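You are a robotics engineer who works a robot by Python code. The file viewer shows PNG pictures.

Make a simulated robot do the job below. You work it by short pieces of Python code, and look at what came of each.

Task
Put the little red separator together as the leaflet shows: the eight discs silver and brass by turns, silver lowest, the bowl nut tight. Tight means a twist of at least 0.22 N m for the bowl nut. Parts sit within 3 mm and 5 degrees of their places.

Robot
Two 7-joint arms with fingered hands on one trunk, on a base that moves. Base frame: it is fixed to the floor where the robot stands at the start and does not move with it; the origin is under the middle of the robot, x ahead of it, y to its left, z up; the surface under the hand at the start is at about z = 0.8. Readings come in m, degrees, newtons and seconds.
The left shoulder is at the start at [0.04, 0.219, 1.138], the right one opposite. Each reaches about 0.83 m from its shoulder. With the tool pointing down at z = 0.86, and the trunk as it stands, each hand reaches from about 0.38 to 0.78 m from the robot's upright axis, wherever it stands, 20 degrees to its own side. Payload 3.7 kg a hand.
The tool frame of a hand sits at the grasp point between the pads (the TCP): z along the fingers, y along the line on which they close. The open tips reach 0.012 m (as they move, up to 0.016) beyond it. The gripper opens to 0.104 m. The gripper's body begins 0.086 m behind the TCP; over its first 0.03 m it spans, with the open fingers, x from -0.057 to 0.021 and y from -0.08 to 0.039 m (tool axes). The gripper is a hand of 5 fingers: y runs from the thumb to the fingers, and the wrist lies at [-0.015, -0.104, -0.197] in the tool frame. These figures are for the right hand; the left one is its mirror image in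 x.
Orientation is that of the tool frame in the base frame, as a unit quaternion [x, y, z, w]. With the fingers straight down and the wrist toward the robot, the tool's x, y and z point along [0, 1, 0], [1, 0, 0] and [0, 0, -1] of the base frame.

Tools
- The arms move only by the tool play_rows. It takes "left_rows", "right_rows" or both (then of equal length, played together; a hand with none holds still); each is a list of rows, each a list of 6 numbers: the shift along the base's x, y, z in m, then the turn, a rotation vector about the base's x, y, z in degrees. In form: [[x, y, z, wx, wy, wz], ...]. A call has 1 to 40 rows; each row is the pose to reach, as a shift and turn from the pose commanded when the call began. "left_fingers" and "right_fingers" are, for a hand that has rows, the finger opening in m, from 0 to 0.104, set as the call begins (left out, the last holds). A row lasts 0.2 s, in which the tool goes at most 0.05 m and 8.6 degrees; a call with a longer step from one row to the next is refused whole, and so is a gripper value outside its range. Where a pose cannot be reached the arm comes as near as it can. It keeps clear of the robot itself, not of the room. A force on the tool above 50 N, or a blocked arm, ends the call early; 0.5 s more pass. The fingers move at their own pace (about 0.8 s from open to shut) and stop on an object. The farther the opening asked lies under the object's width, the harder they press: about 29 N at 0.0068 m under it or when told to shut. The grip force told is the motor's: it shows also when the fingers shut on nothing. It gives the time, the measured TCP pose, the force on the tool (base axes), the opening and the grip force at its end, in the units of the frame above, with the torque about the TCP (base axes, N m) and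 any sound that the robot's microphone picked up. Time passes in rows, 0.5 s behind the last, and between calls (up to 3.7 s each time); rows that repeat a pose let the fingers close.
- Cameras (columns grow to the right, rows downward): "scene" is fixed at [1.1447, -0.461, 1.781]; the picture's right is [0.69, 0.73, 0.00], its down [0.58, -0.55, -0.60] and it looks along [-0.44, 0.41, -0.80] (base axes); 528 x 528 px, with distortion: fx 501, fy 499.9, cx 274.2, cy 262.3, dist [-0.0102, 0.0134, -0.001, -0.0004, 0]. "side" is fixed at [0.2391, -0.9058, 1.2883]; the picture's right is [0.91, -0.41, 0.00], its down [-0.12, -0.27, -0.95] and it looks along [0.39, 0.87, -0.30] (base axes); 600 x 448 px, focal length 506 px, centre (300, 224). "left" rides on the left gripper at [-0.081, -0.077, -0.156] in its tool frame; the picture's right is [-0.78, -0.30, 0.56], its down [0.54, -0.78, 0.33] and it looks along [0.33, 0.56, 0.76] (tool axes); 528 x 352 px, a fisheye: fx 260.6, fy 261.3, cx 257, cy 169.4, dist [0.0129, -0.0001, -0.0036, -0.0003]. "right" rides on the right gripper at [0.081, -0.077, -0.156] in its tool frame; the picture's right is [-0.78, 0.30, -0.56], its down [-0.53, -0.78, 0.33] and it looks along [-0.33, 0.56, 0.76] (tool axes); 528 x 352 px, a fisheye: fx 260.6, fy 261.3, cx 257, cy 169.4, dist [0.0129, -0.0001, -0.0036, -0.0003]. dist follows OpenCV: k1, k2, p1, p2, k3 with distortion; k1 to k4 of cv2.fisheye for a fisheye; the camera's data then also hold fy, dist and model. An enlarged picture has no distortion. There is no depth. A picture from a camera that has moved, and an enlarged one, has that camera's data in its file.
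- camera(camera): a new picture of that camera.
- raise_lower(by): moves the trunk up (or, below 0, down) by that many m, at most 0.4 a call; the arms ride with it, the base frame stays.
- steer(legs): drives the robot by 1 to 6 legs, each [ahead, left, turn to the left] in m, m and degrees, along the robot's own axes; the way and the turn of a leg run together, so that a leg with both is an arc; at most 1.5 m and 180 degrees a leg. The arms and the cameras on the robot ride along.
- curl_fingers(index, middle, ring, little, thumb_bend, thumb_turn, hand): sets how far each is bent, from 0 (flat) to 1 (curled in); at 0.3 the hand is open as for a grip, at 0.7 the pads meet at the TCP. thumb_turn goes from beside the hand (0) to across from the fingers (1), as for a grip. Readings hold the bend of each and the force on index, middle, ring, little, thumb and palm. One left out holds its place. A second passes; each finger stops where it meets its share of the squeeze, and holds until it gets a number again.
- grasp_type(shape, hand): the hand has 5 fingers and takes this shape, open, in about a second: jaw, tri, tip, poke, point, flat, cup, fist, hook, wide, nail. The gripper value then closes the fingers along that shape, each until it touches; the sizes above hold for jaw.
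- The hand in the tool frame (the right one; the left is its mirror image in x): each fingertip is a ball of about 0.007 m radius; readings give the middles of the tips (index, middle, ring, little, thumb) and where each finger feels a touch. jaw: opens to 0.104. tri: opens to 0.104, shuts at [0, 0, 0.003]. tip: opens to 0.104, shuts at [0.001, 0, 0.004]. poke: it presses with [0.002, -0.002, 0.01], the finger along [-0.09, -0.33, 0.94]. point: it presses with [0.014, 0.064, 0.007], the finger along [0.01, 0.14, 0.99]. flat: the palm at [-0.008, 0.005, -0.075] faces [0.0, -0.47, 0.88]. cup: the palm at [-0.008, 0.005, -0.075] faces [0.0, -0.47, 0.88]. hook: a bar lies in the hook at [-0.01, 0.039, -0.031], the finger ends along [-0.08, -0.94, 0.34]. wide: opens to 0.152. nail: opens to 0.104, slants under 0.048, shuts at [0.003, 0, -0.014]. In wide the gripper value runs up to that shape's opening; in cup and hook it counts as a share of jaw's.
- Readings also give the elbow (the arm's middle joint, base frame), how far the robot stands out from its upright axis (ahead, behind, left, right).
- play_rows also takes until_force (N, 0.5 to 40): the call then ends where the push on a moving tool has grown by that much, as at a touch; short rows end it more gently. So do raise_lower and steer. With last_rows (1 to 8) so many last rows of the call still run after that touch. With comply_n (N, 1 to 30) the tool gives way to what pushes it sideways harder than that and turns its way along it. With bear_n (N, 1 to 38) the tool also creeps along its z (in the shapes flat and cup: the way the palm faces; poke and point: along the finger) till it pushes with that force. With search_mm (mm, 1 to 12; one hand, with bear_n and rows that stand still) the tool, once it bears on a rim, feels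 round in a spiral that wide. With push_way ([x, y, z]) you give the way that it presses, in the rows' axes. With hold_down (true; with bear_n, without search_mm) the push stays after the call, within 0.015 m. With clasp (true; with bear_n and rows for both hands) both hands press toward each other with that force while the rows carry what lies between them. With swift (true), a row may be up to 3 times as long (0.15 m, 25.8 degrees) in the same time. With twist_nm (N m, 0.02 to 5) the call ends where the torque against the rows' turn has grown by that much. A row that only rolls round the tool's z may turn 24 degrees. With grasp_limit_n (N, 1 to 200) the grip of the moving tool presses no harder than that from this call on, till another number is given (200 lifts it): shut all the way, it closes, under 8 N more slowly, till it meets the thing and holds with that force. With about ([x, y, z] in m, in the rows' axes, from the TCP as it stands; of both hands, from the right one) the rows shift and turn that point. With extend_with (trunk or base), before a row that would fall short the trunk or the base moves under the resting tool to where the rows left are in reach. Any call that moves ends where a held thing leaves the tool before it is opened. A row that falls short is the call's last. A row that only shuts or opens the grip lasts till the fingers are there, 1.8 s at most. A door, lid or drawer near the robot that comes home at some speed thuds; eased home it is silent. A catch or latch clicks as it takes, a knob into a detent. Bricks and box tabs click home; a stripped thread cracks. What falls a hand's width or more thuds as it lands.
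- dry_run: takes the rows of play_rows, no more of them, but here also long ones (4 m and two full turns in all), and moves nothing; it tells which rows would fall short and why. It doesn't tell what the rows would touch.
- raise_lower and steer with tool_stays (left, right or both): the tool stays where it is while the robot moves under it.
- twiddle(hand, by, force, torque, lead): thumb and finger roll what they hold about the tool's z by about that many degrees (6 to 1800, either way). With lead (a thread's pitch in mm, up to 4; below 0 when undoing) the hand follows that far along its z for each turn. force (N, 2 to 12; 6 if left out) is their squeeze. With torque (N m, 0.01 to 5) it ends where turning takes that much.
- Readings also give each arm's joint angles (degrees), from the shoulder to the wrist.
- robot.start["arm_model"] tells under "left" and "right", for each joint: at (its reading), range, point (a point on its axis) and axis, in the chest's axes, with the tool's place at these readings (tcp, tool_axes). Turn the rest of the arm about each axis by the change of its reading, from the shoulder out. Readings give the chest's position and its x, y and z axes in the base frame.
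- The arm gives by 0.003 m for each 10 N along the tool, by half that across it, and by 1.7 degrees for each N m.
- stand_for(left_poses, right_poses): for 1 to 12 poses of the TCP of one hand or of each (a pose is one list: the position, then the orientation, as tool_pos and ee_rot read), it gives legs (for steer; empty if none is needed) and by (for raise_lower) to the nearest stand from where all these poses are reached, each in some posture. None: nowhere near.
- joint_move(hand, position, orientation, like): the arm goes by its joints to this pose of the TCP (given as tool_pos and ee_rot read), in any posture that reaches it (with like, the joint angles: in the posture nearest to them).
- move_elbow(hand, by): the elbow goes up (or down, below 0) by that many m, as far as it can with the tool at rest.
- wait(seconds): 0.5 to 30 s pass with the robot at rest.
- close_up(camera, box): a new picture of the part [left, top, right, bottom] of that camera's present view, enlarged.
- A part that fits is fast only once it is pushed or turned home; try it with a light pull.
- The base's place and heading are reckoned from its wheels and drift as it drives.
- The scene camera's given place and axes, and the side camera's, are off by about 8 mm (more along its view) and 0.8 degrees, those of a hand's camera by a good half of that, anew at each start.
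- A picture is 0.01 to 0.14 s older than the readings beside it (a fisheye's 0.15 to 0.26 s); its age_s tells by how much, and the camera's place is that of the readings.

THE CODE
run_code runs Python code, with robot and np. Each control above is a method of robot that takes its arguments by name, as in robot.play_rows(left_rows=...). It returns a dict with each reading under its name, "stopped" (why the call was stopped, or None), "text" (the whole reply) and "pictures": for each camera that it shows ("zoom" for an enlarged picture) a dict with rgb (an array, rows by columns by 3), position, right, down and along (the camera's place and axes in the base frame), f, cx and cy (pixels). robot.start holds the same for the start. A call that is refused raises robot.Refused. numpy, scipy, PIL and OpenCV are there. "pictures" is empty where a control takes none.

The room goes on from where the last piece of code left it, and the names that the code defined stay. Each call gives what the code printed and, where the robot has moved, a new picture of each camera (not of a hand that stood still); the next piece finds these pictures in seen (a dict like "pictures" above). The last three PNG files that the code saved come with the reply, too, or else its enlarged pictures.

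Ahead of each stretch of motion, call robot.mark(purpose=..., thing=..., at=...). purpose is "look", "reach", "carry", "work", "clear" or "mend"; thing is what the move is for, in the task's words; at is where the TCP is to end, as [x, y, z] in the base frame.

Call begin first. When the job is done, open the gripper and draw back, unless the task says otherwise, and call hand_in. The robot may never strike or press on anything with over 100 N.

Request:
begin()

```text
The code runs in /workdir/runs/start0.
t: 0.0
left_tool_pos: [0.4939, 0.2342, 1.1943]
left_ee_rot: [0.707, 0.708, -0.001, 0.001]
left_ft_force: [-0.1, 0.4, 0.0]
left_moment: [-0.04, -0.03, 0.02]
left_width: 0.1036
left_grasp_force: 0.1
left_shape: jaw
left_bend: [0.3, 0.3, 0.3, 0.3, 0.3, 0.97]
left_finger forces: [0.0, 0.0, 0.1, 0.1, 0.0, 0.1]
left_fingertips: [[-0.006, 0.0587, 0.003], [0.0107, 0.0585, 0.004], [0.0287, 0.0596, -0.0004], [0.0433, 0.056, -0.0197], [0.0005, -0.0587, 0.0013]]
left_joint angles: [100.5, 44.6, -53.3, 98.0, 73.1, -108.9, 44.5]
left_elbow: [0.2709, 0.4283, 1.1924]
right_tool_pos: [0.5314, -0.085, 1.2197]
right_ee_rot: [0.707, 0.707, -0.001, 0.0]
right_ft_force: [0.0, 0.1, 0.5]
right_moment: [0.0, -0.01, 0.02]
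right_width: 0.1037
right_grasp_force: 0.1
right_shape: jaw
right_bend: [0.3, 0.3, 0.3, 0.3, 0.3, 0.97]
right_finger forces: [0.1, 0.1, 0.0, 0.1, 0.1, 0.0]
right_fingertips: [[0.0063, 0.0583, 0.0032], [-0.0108, 0.0593, 0.0038], [-0.0282, 0.0597, 0.0005], [-0.0426, 0.0576, -0.02], [0.0003, -0.059, 0.0018]]
right_joint angles: [122.6, 24.7, -84.5, 81.2, -94.6, 92.9, -123.8]
right_elbow: [0.2886, -0.3341, 1.301]
trunk travel left (down, up): [-0.375, 0.096]
robot x, y, heading: [0.002, -0.0023, 0.1]
stands out: [0.608, 0.359, 0.51, 0.401]
chest position: [0.0024, 0.0005, 1.1367]
chest axes: [[1.0, 0.0, -0.0024], [0.0, 1.0, -0.0007], [0.0024, 0.0007, 1.0]]
at 0 s; pictures: scene, right, left, side
```

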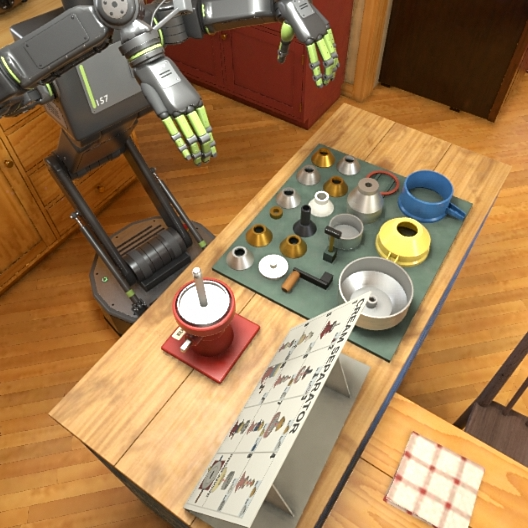

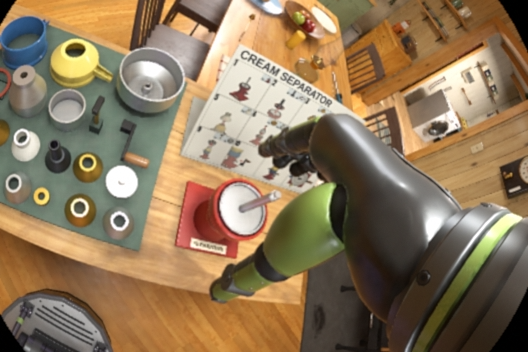

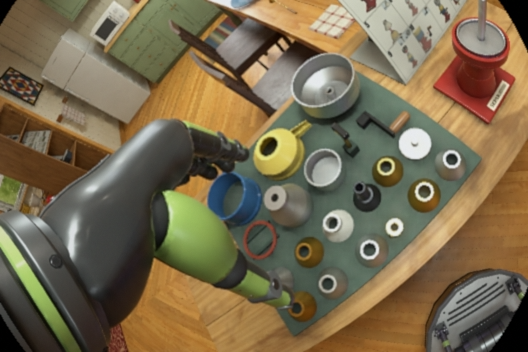

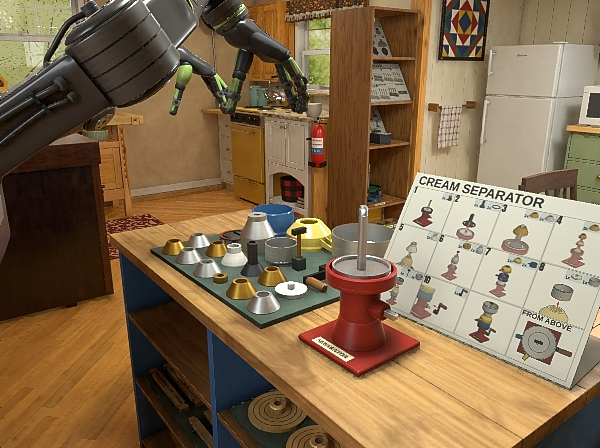

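```python
from PIL import Image
import os
print(os.getcwd())
print(robot.start.keys())
for k,v in robot.start['pictures'].items():
    print(k,{a:(b if a!='rgb' else b.shape) for a,b in v.items()})
r=robot.close_up(camera='side',box=[370,165,600,395])
z=r['pictures']['zoom']; print({a:(b if a!='rgb' else b.shape) for a,b in z.items()})
Image.fromarray(z['rgb']).save('leaf.png')
print(r['text'])
```

```text
/workdir/runs/start0
dict_keys(['stopped', 'text', 't', 'left_tool_pos', 'left_ee_rot', 'left_ft_force', 'left_moment', 'left_width', 'left_grasp_force', 'left_shape', 'left_bend', 'left_finger forces', 'left_fingertips', 'left_joint angles', 'left_elbow', 'right_tool_pos', 'right_ee_rot', 'right_ft_force', 'right_moment', 'right_width', 'right_grasp_force', 'right_shape', 'right_bend', 'right_finger forces', 'right_fingertips', 'right_joint angles', 'right_elbow', 'trunk travel left (down, up)', 'robot x, y, heading', 'stands out', 'chest position', 'chest axes', 'pictures', 'arm_model'])
scene {'position': array([ 1.1447, -0.461 ,  1.781 ]), 'right': array([0.6871, 0.7266, 0.    ]), 'down': array([ 0.5807, -0.5491, -0.6011]), 'along': array([-0.4367,  0.413 , -0.7992]), 'f': 501.0, 'cx': 274.2, 'cy': 262.3, 'fy': 499.9, 'dist': array([-0.0102,  0.0134, -0.001 , -0.0004,  0.    ]), 'model': 'radial', 'age_s': 0.024, 'rgb': (528, 528, 3)}
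right {'position': array([ 0.4546, -0.0047,  1.3751]), 'right': array([ 0.296 , -0.7752,  0.5581]), 'down': array([-0.7769, -0.5353, -0.3315]), 'along': array([ 0.5557, -0.3354, -0.7608]), 'f': 260.6, 'cx': 257.0, 'cy': 169.4, 'fy': 261.3, 'dist': array([ 0.0129, -0.0001, -0.0036, -0.0003]), 'model': 'fisheye', 'age_s': 0.198, 'rgb': (352, 528, 3)}
left {'position': array([0.417 , 0.1544, 1.3488]), 'right': array([-0.2972, -0.7762, -0.556 ]), 'down': array([-0.7764,  0.5354, -0.3325]), 'along': array([ 0.5558,  0.3328, -0.7618]), 'f': 260.6, 'cx': 257.0, 'cy': 169.4, 'fy': 261.3, 'dist': array([ 0.0129, -0.0001, -0.0036, -0.0003]), 'model': 'fisheye', 'age_s': 0.225, 'rgb': (352, 528, 3)}
side {'position': array([ 0.2391, -0.9058,  1.2883]), 'right': array([ 0.9119, -0.4105,  0.    ]), 'down': array([-0.1219, -0.2707, -0.9549]), 'along': array([ 0.392 ,  0.8708, -0.2969]), 'f': 506.1, 'cx': 300.0, 'cy': 224.0, 'age_s': 0.022, 'rgb': (448, 600, 3)}
{'position': array([ 0.2391, -0.9058,  1.2883]), 'right': array([ 0.9119, -0.4105,  0.    ]), 'down': array([-0.1219, -0.2707, -0.9549]), 'along': array([ 0.392 ,  0.8708, -0.2969]), 'f': 985.8, 'cx': 15.7, 'cy': 114.9, 'age_s': 0.022, 'rgb': (448, 600, 3)}
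1.95 times; it has an f, cx and cy of its own
at 0 s; pictures: leaf.png
```

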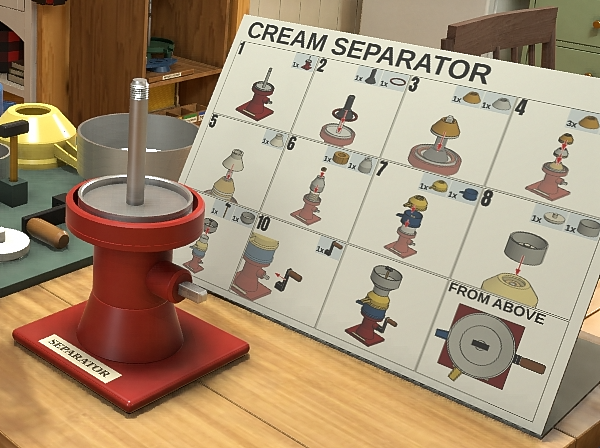

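```python
import cv2
def zoom(cam,box,name=None):
    r=robot.close_up(camera=cam,box=box)
    z=r['pictures']['zoom']
    if name: Image.fromarray(z['rgb']).save(name)
    return z
def up(z,name,k=2):
    im=Image.fromarray(z['rgb']); im.resize((int(im.width*k),int(im.height*k)),Image.LANCZOS).save(name)
z=zoom('side',[400,185,500,260]); up(z,'a.png')
z=zoom('side',[495,195,595,270]); up(z,'b.png')
z=zoom('side',[390,220,490,295]); up(z,'c.png')
```

```text
at 0 s; pictures: a.png, b.png, c.png
```

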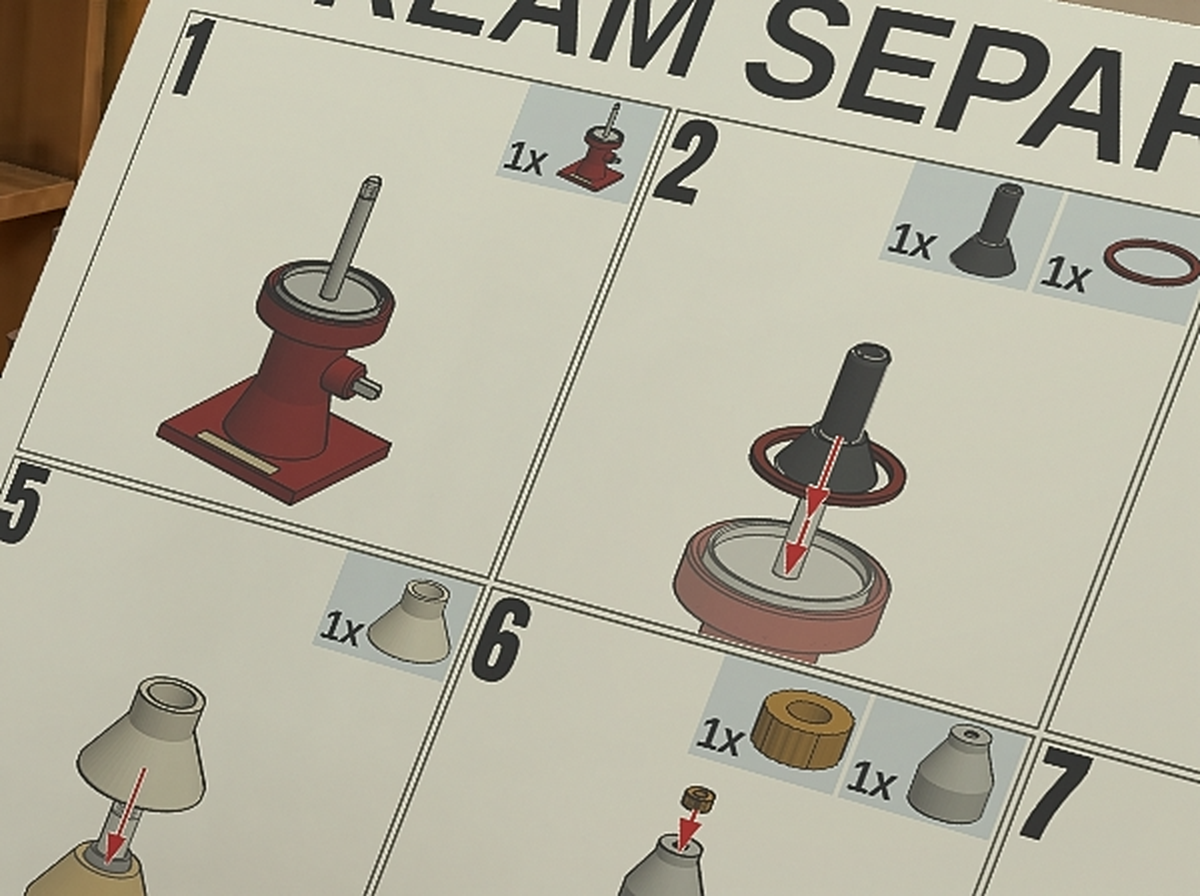

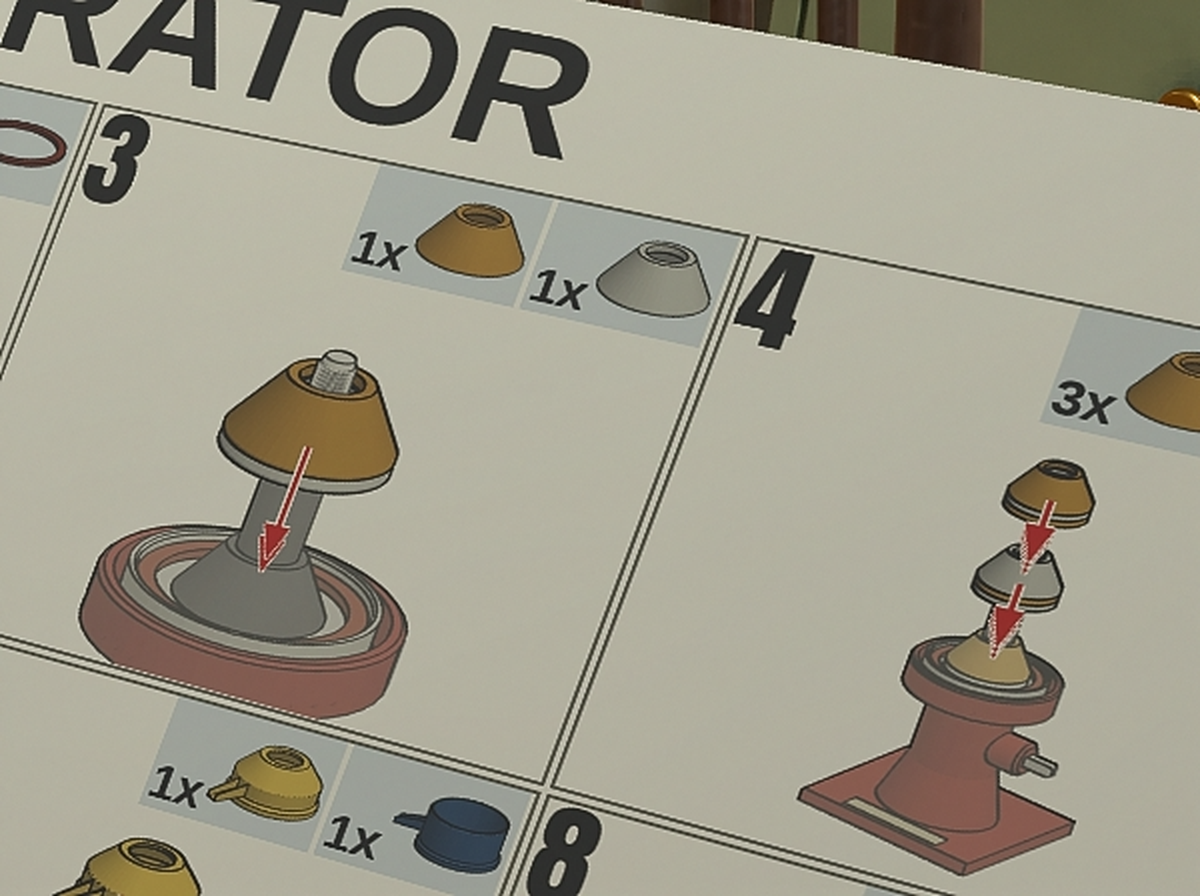

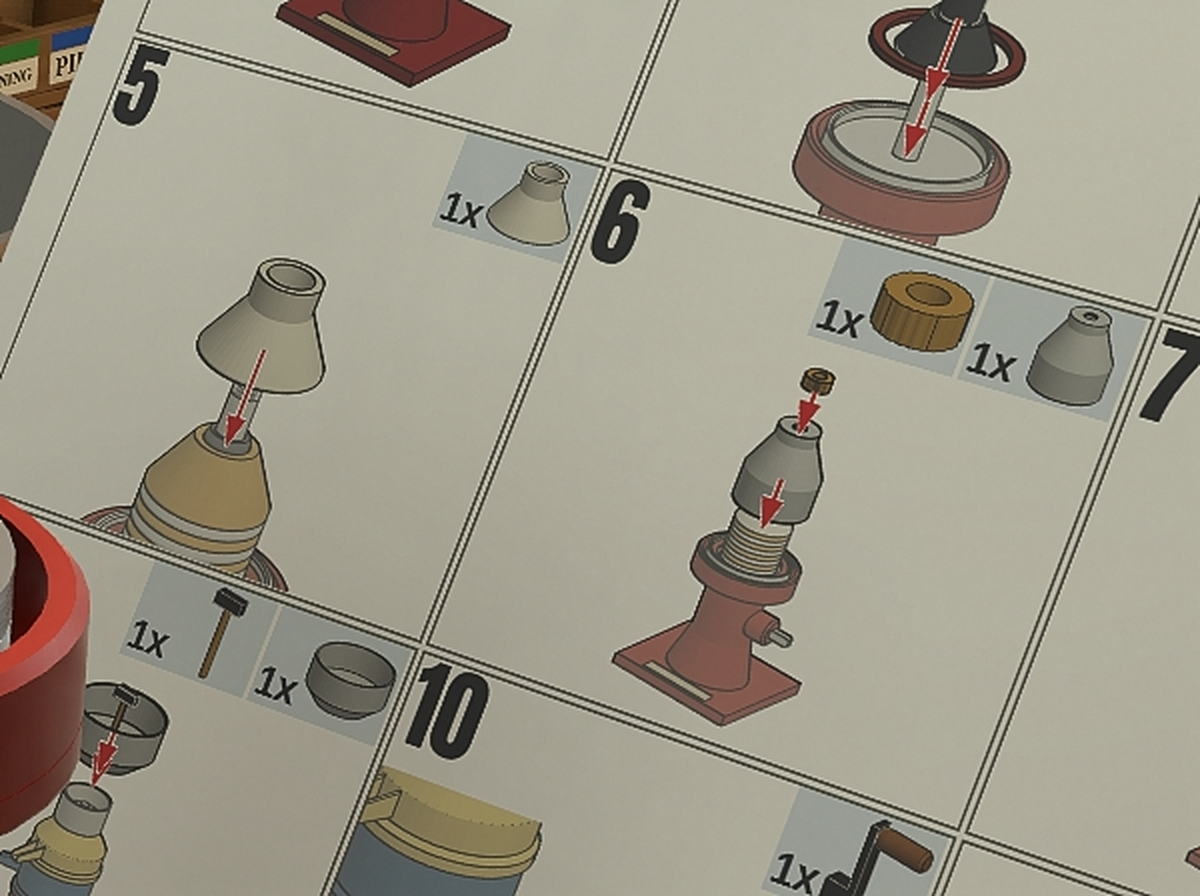

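```python
z=zoom('side',[480,245,600,335]); up(z,'a.png')
z=zoom('side',[380,262,480,337]); up(z,'b.png')
z=zoom('side',[455,285,595,390]); up(z,'c.png')
```

```text
at 0 s; pictures: a.png, b.png, c.png
```

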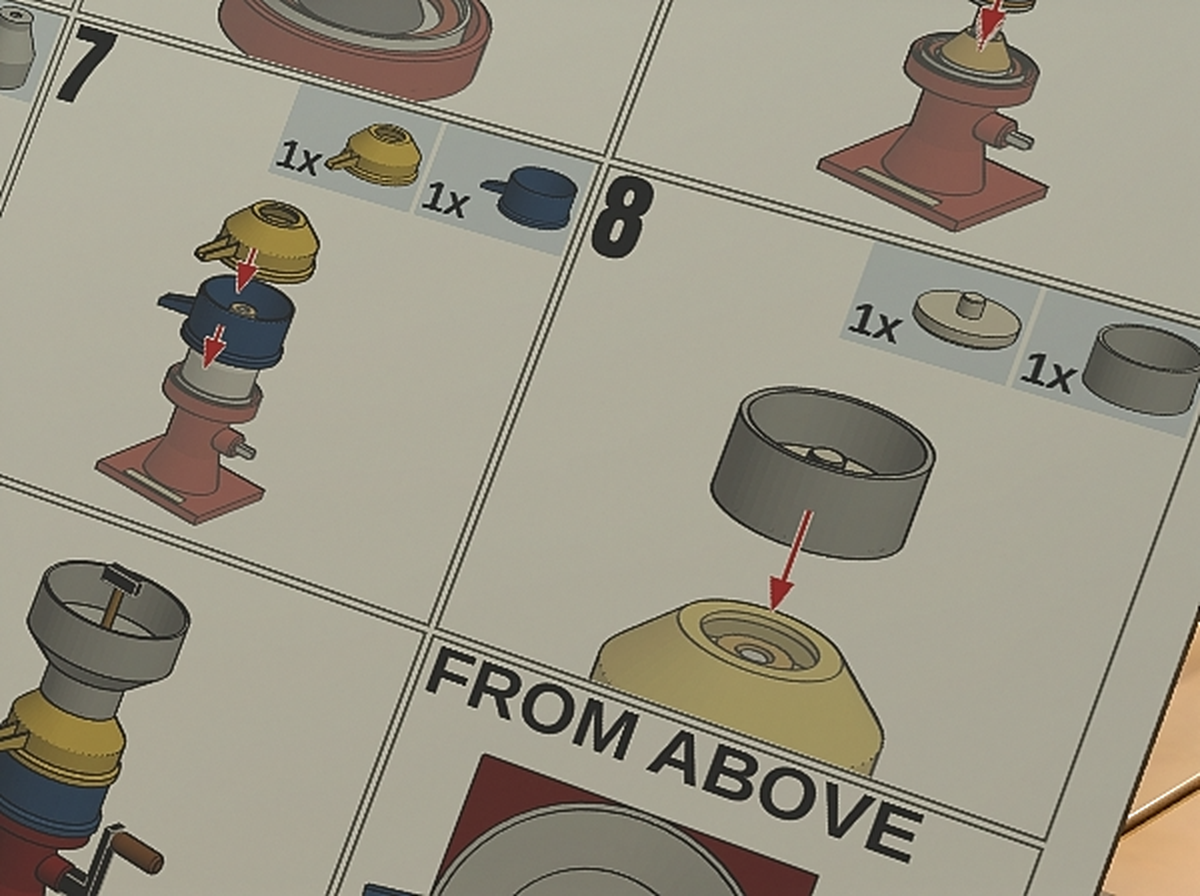

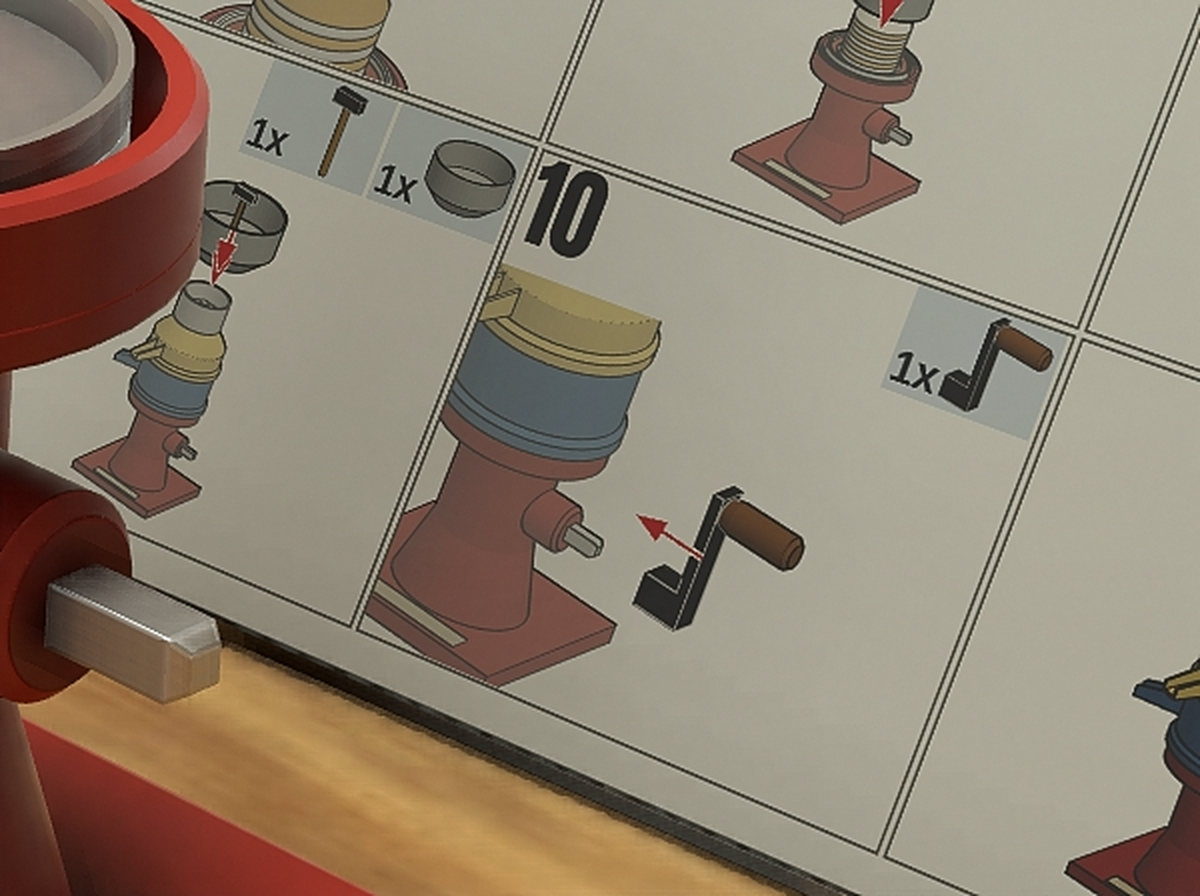

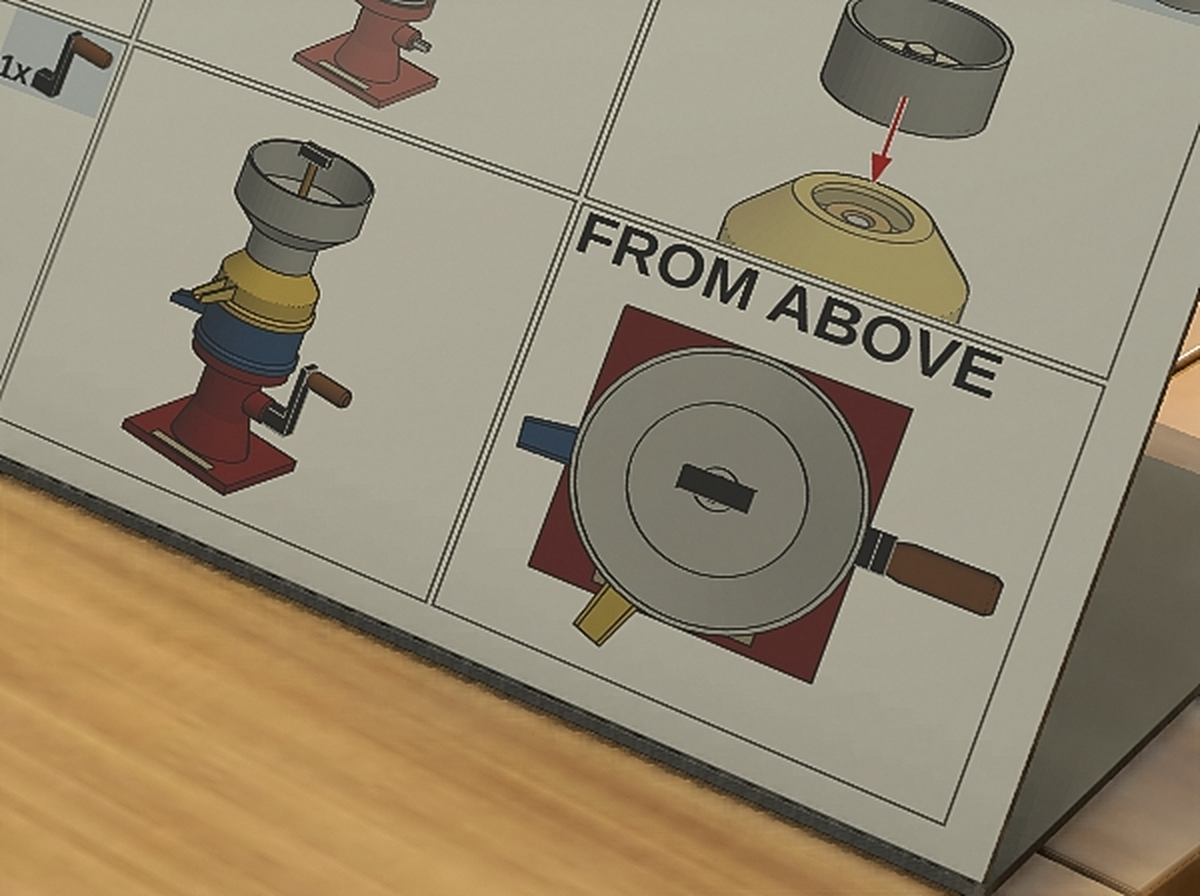

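```python
z=zoom('scene',[215,135,385,305]); up(z,'a.png')
z=zoom('scene',[315,160,485,330]); up(z,'b.png')
z=zoom('scene',[150,250,280,380]); up(z,'c.png')
```

```text
at 0 s; pictures: a.png, b.png, c.png
```

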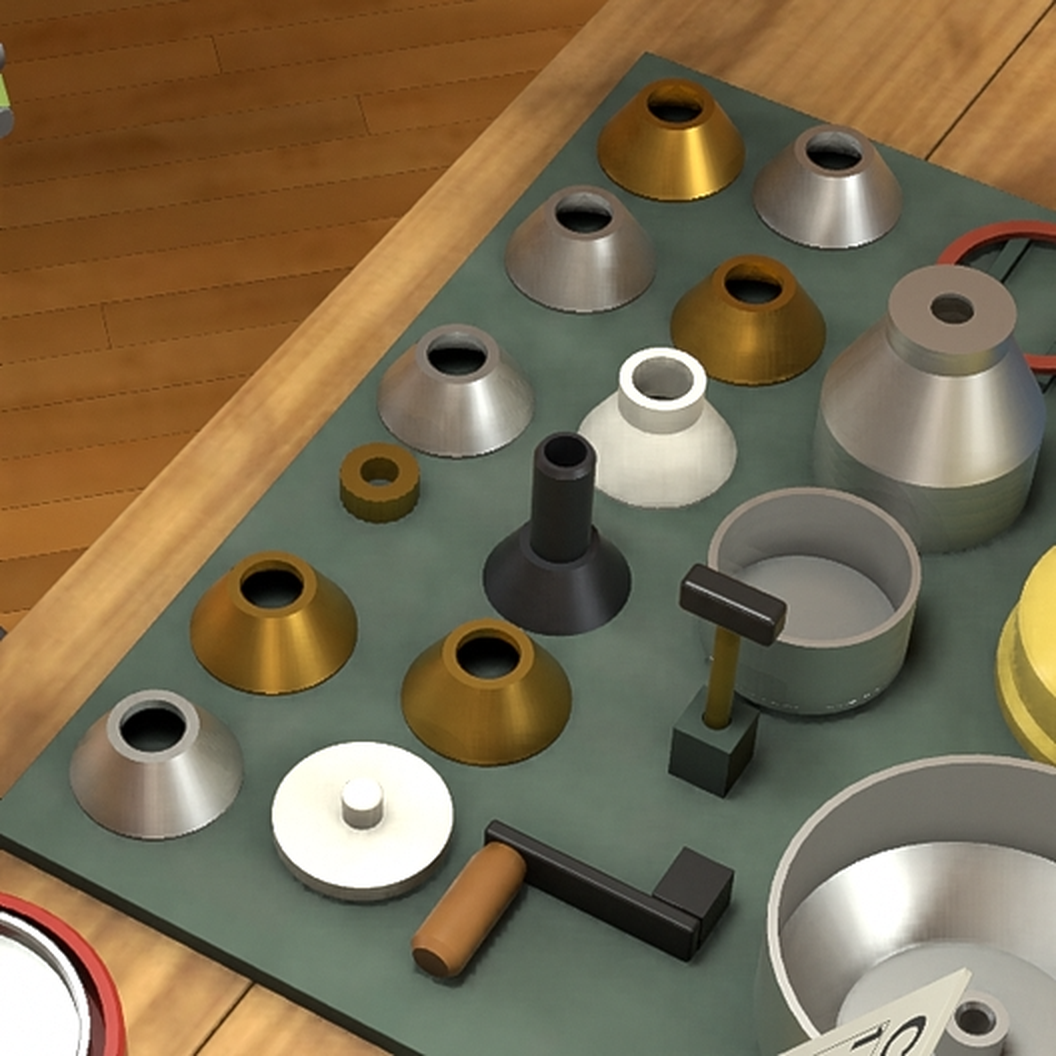

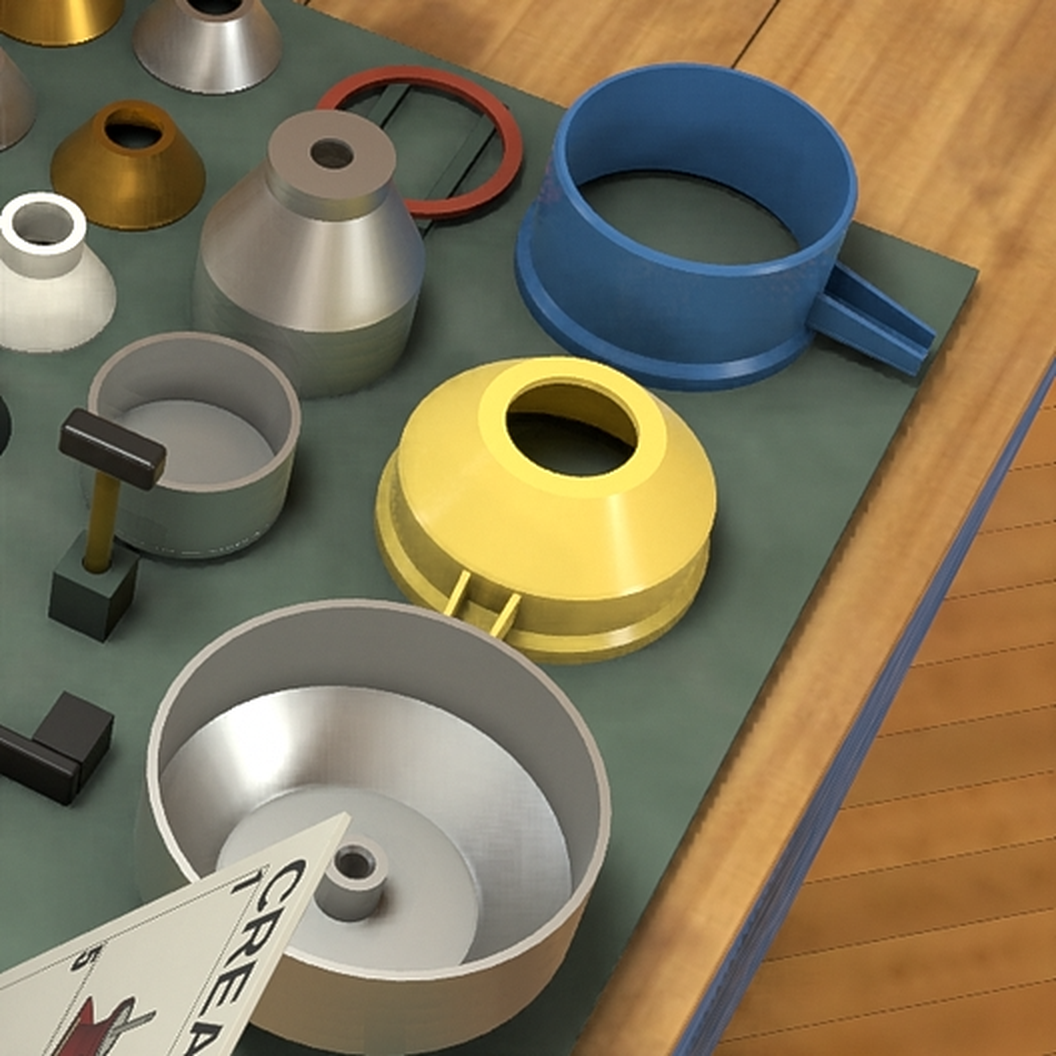

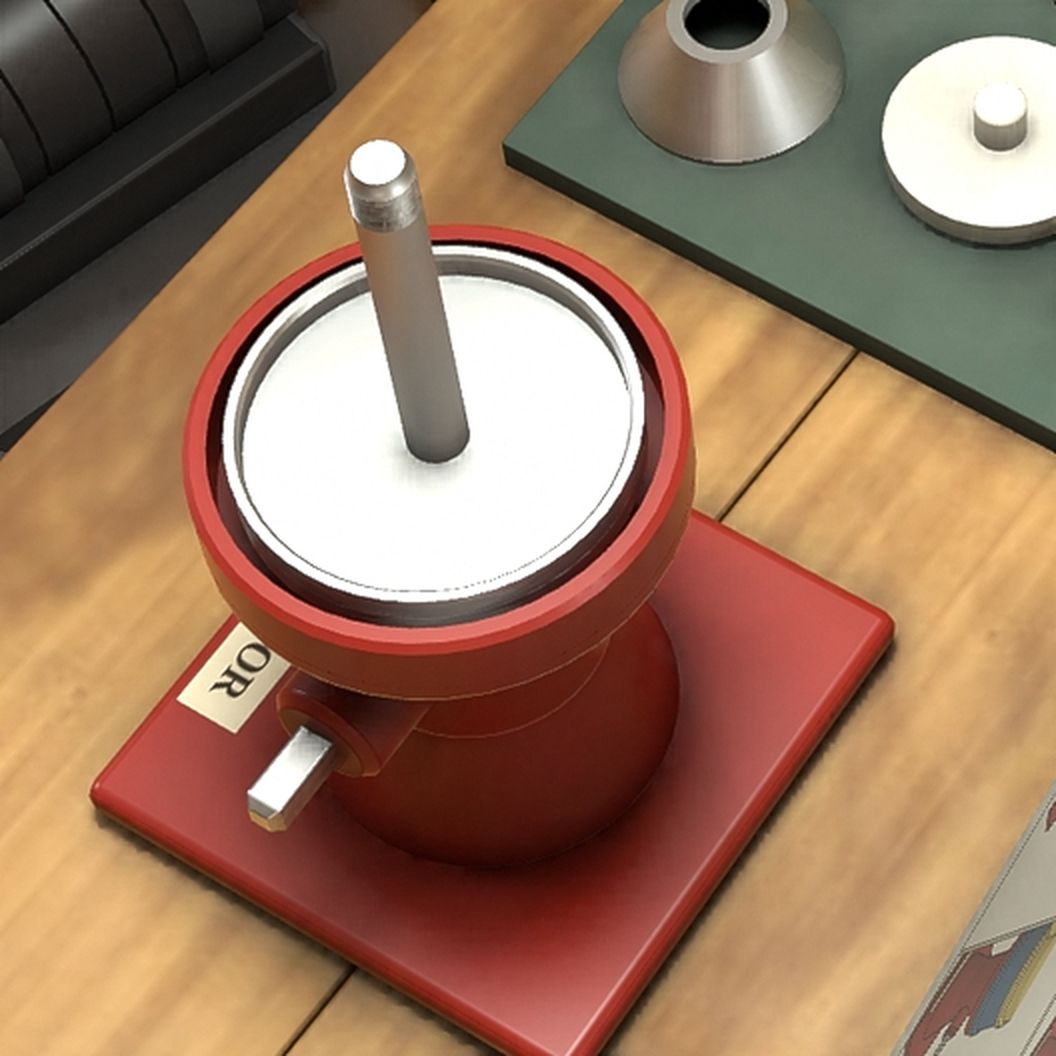

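```python
z=zoom('side',[150,195,290,300]); up(z,'a.png')
z=zoom('side',[230,195,400,322]); up(z,'b.png')
z=zoom('side',[260,200,480,370]); up(z,'c.png')
```

```text
at 0 s; pictures: a.png, b.png, c.png
```

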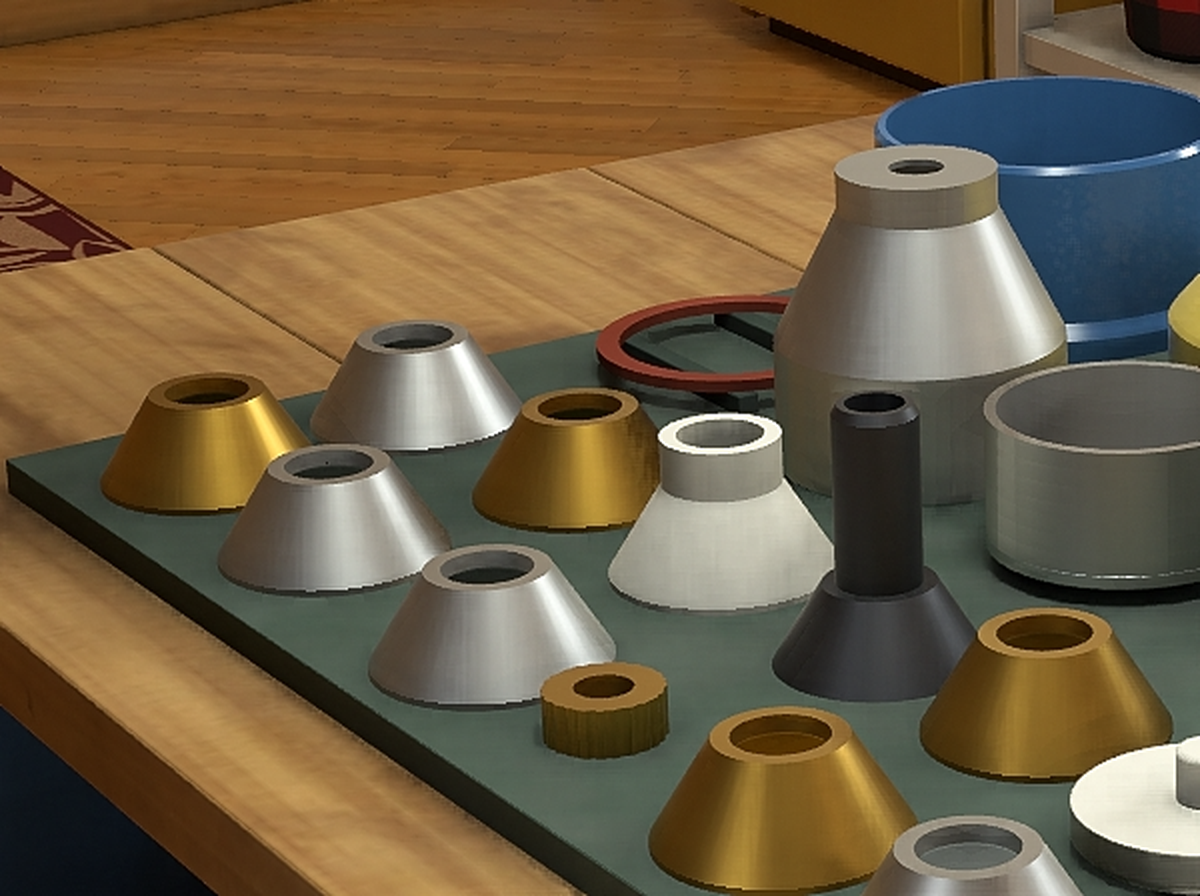

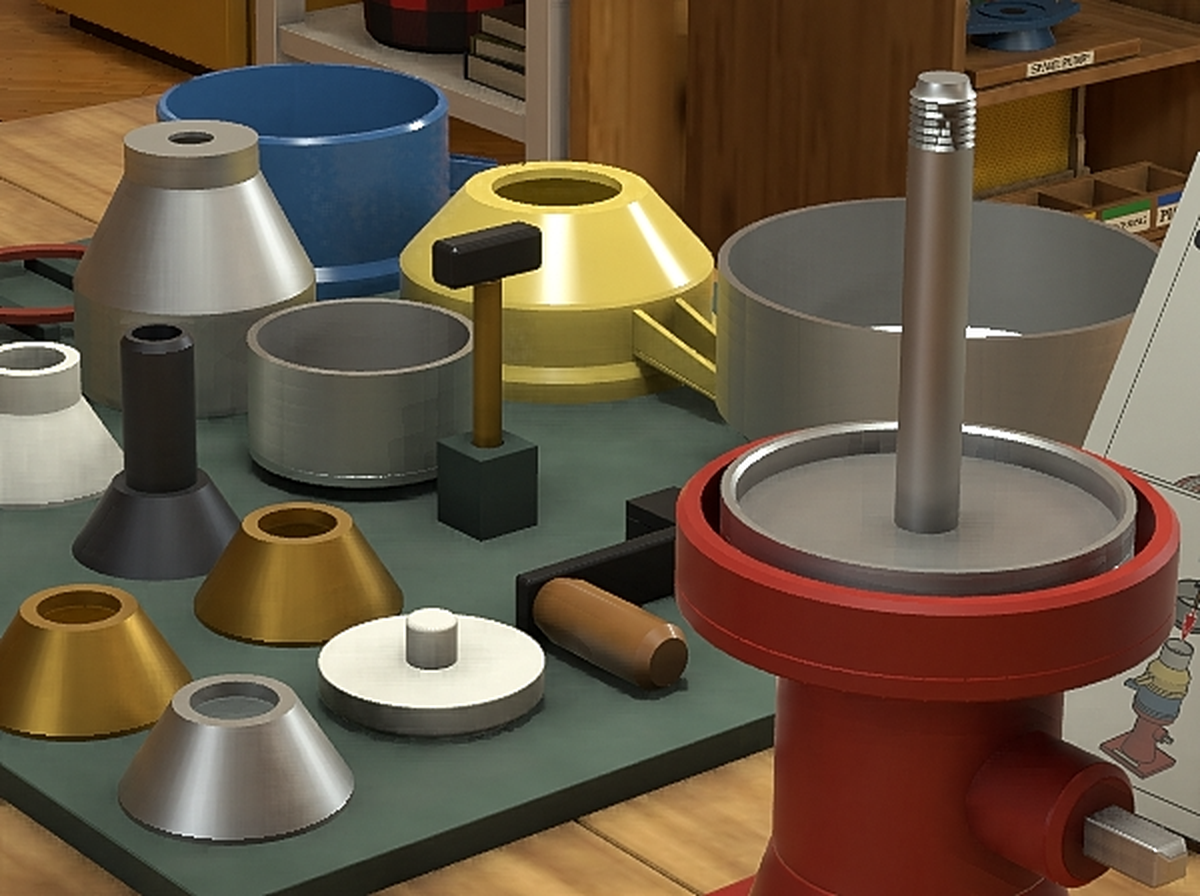

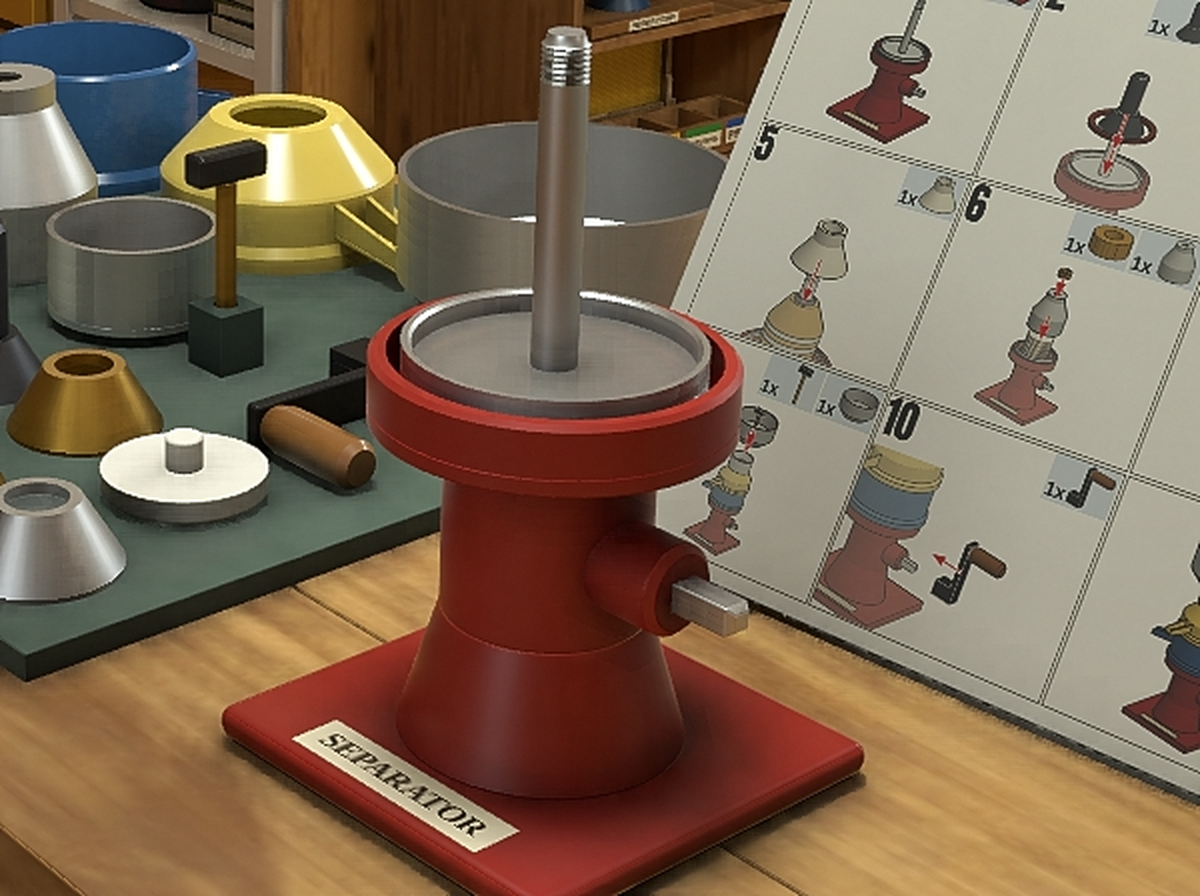

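```python
Z={}
Z['L1']=zoom('left',[270,160,490,340]); up(Z['L1'],'a.png',2.4)
Z['L2']=zoom('left',[200,50,440,270]); up(Z['L2'],'b.png',2.4)
Z['R1']=zoom('right',[0,20,200,250]); up(Z['R1'],'c.png',2.4)
for k in Z: print({a:(b if a!='rgb' else b.shape) for a,b in Z[k].items()})
print(robot.start['arm_model'])
```

```text
{'position': array([0.417 , 0.1544, 1.3488]), 'right': array([-0.2972, -0.7762, -0.556 ]), 'down': array([-0.7764,  0.5354, -0.3325]), 'along': array([ 0.5558,  0.3328, -0.7618]), 'f': 345.6, 'cx': -17.6, 'cy': 73.1, 'age_s': 0.225, 'rgb': (528, 528, 3)}
{'position': array([0.417 , 0.1544, 1.3488]), 'right': array([-0.2972, -0.7762, -0.556 ]), 'down': array([-0.7764,  0.5354, -0.3325]), 'along': array([ 0.5558,  0.3328, -0.7618]), 'f': 456.1, 'cx': 108.7, 'cy': 288.5, 'age_s': 0.225, 'rgb': (528, 528, 3)}
{'position': array([ 0.4546, -0.0047,  1.3751]), 'right': array([ 0.296 , -0.7752,  0.5581]), 'down': array([-0.7769, -0.5353, -0.3315]), 'along': array([ 0.5557, -0.3354, -0.7608]), 'f': 200.4, 'cx': 429.5, 'cy': 429.5, 'age_s': 0.198, 'rgb': (528, 528, 3)}
{'left': {'at': [100.5, 44.65, -53.29, 97.99, 73.06, -108.91, 44.46], 'range': [[-66.0, 170.0], [-23.0, 147.0], [-147.0, 147.0], [2.0, 144.0], [-164.0, 164.0], [-115.0, 115.0], [-172.0, 172.0]], 'point': [[0.0373, 0.1498, 0.0008], [0.0373, 0.2183, 0.0008], [0.1039, 0.2852, 0.0134], [0.268, 0.4298, 0.0565], [0.3151, 0.38, 0.1234], [0.3832, 0.248, 0.256], [0.4164, 0.248, 0.2122]], 'axis': [[0.0, -1.0, -0.0007], [-0.1846, -0.0007, 0.9828], [-0.6992, -0.7026, -0.1318], [0.5608, -0.4247, -0.7107], [-0.3419, 0.663, -0.666], [-0.5579, -0.7135, -0.4238], [-0.6046, -0.0004, 0.7965]], 'slides': [False, False, False, False, False, False, False], 'tcp': [0.4883, 0.2331, 0.0591], 'tool_axes': [[0.0, 1.0, 0.0005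], [1.0, 0.0, 0.0035], [0.0035, 0.0005, -1.0]]}, 'right': {'at': [122.57, 24.71, -84.51, 81.15, -94.63, 92.86, -123.84], 'range': [[-66.0, 170.0], [-23.0, 147.0], [-147.0, 147.0], [2.0, 144.0], [-164.0, 164.0], [-115.0, 115.0], [-172.0, 172.0]], 'point': [[0.0373, -0.1514, 0.0006], [0.0373, -0.2199, 0.0005], [0.1101, -0.2598, 0.0472], [0.2858, -0.3346, 0.1622], [0.3386, -0.2679, 0.2064], [0.4207, -0.1029, 0.2816], [0.454, -0.1028, 0.2378]], 'axis': [[0.0, -1.0, -0.0007], [0.5403, 0.0006, -0.8415], [0.7644, -0.4183, 0.4906], [-0.5715, -0.0875, 0.8159], [0.4124, 0.829, 0.3778], [-0.661, 0.5577, -0.502], [0.6055, 0.0013, -0.7958]], 'slides': [False, False, False, False, False, False, False], 'tcp': [0.5261, -0.0876, 0.0849], 'tool_axes': [[0.0, 1.0, 0.0016], [1.0, 0.0, 0.0046], [0.0046, 0.0016, -1.0]]}}
at 0 s; pictures: a.png, b.png, c.png
```

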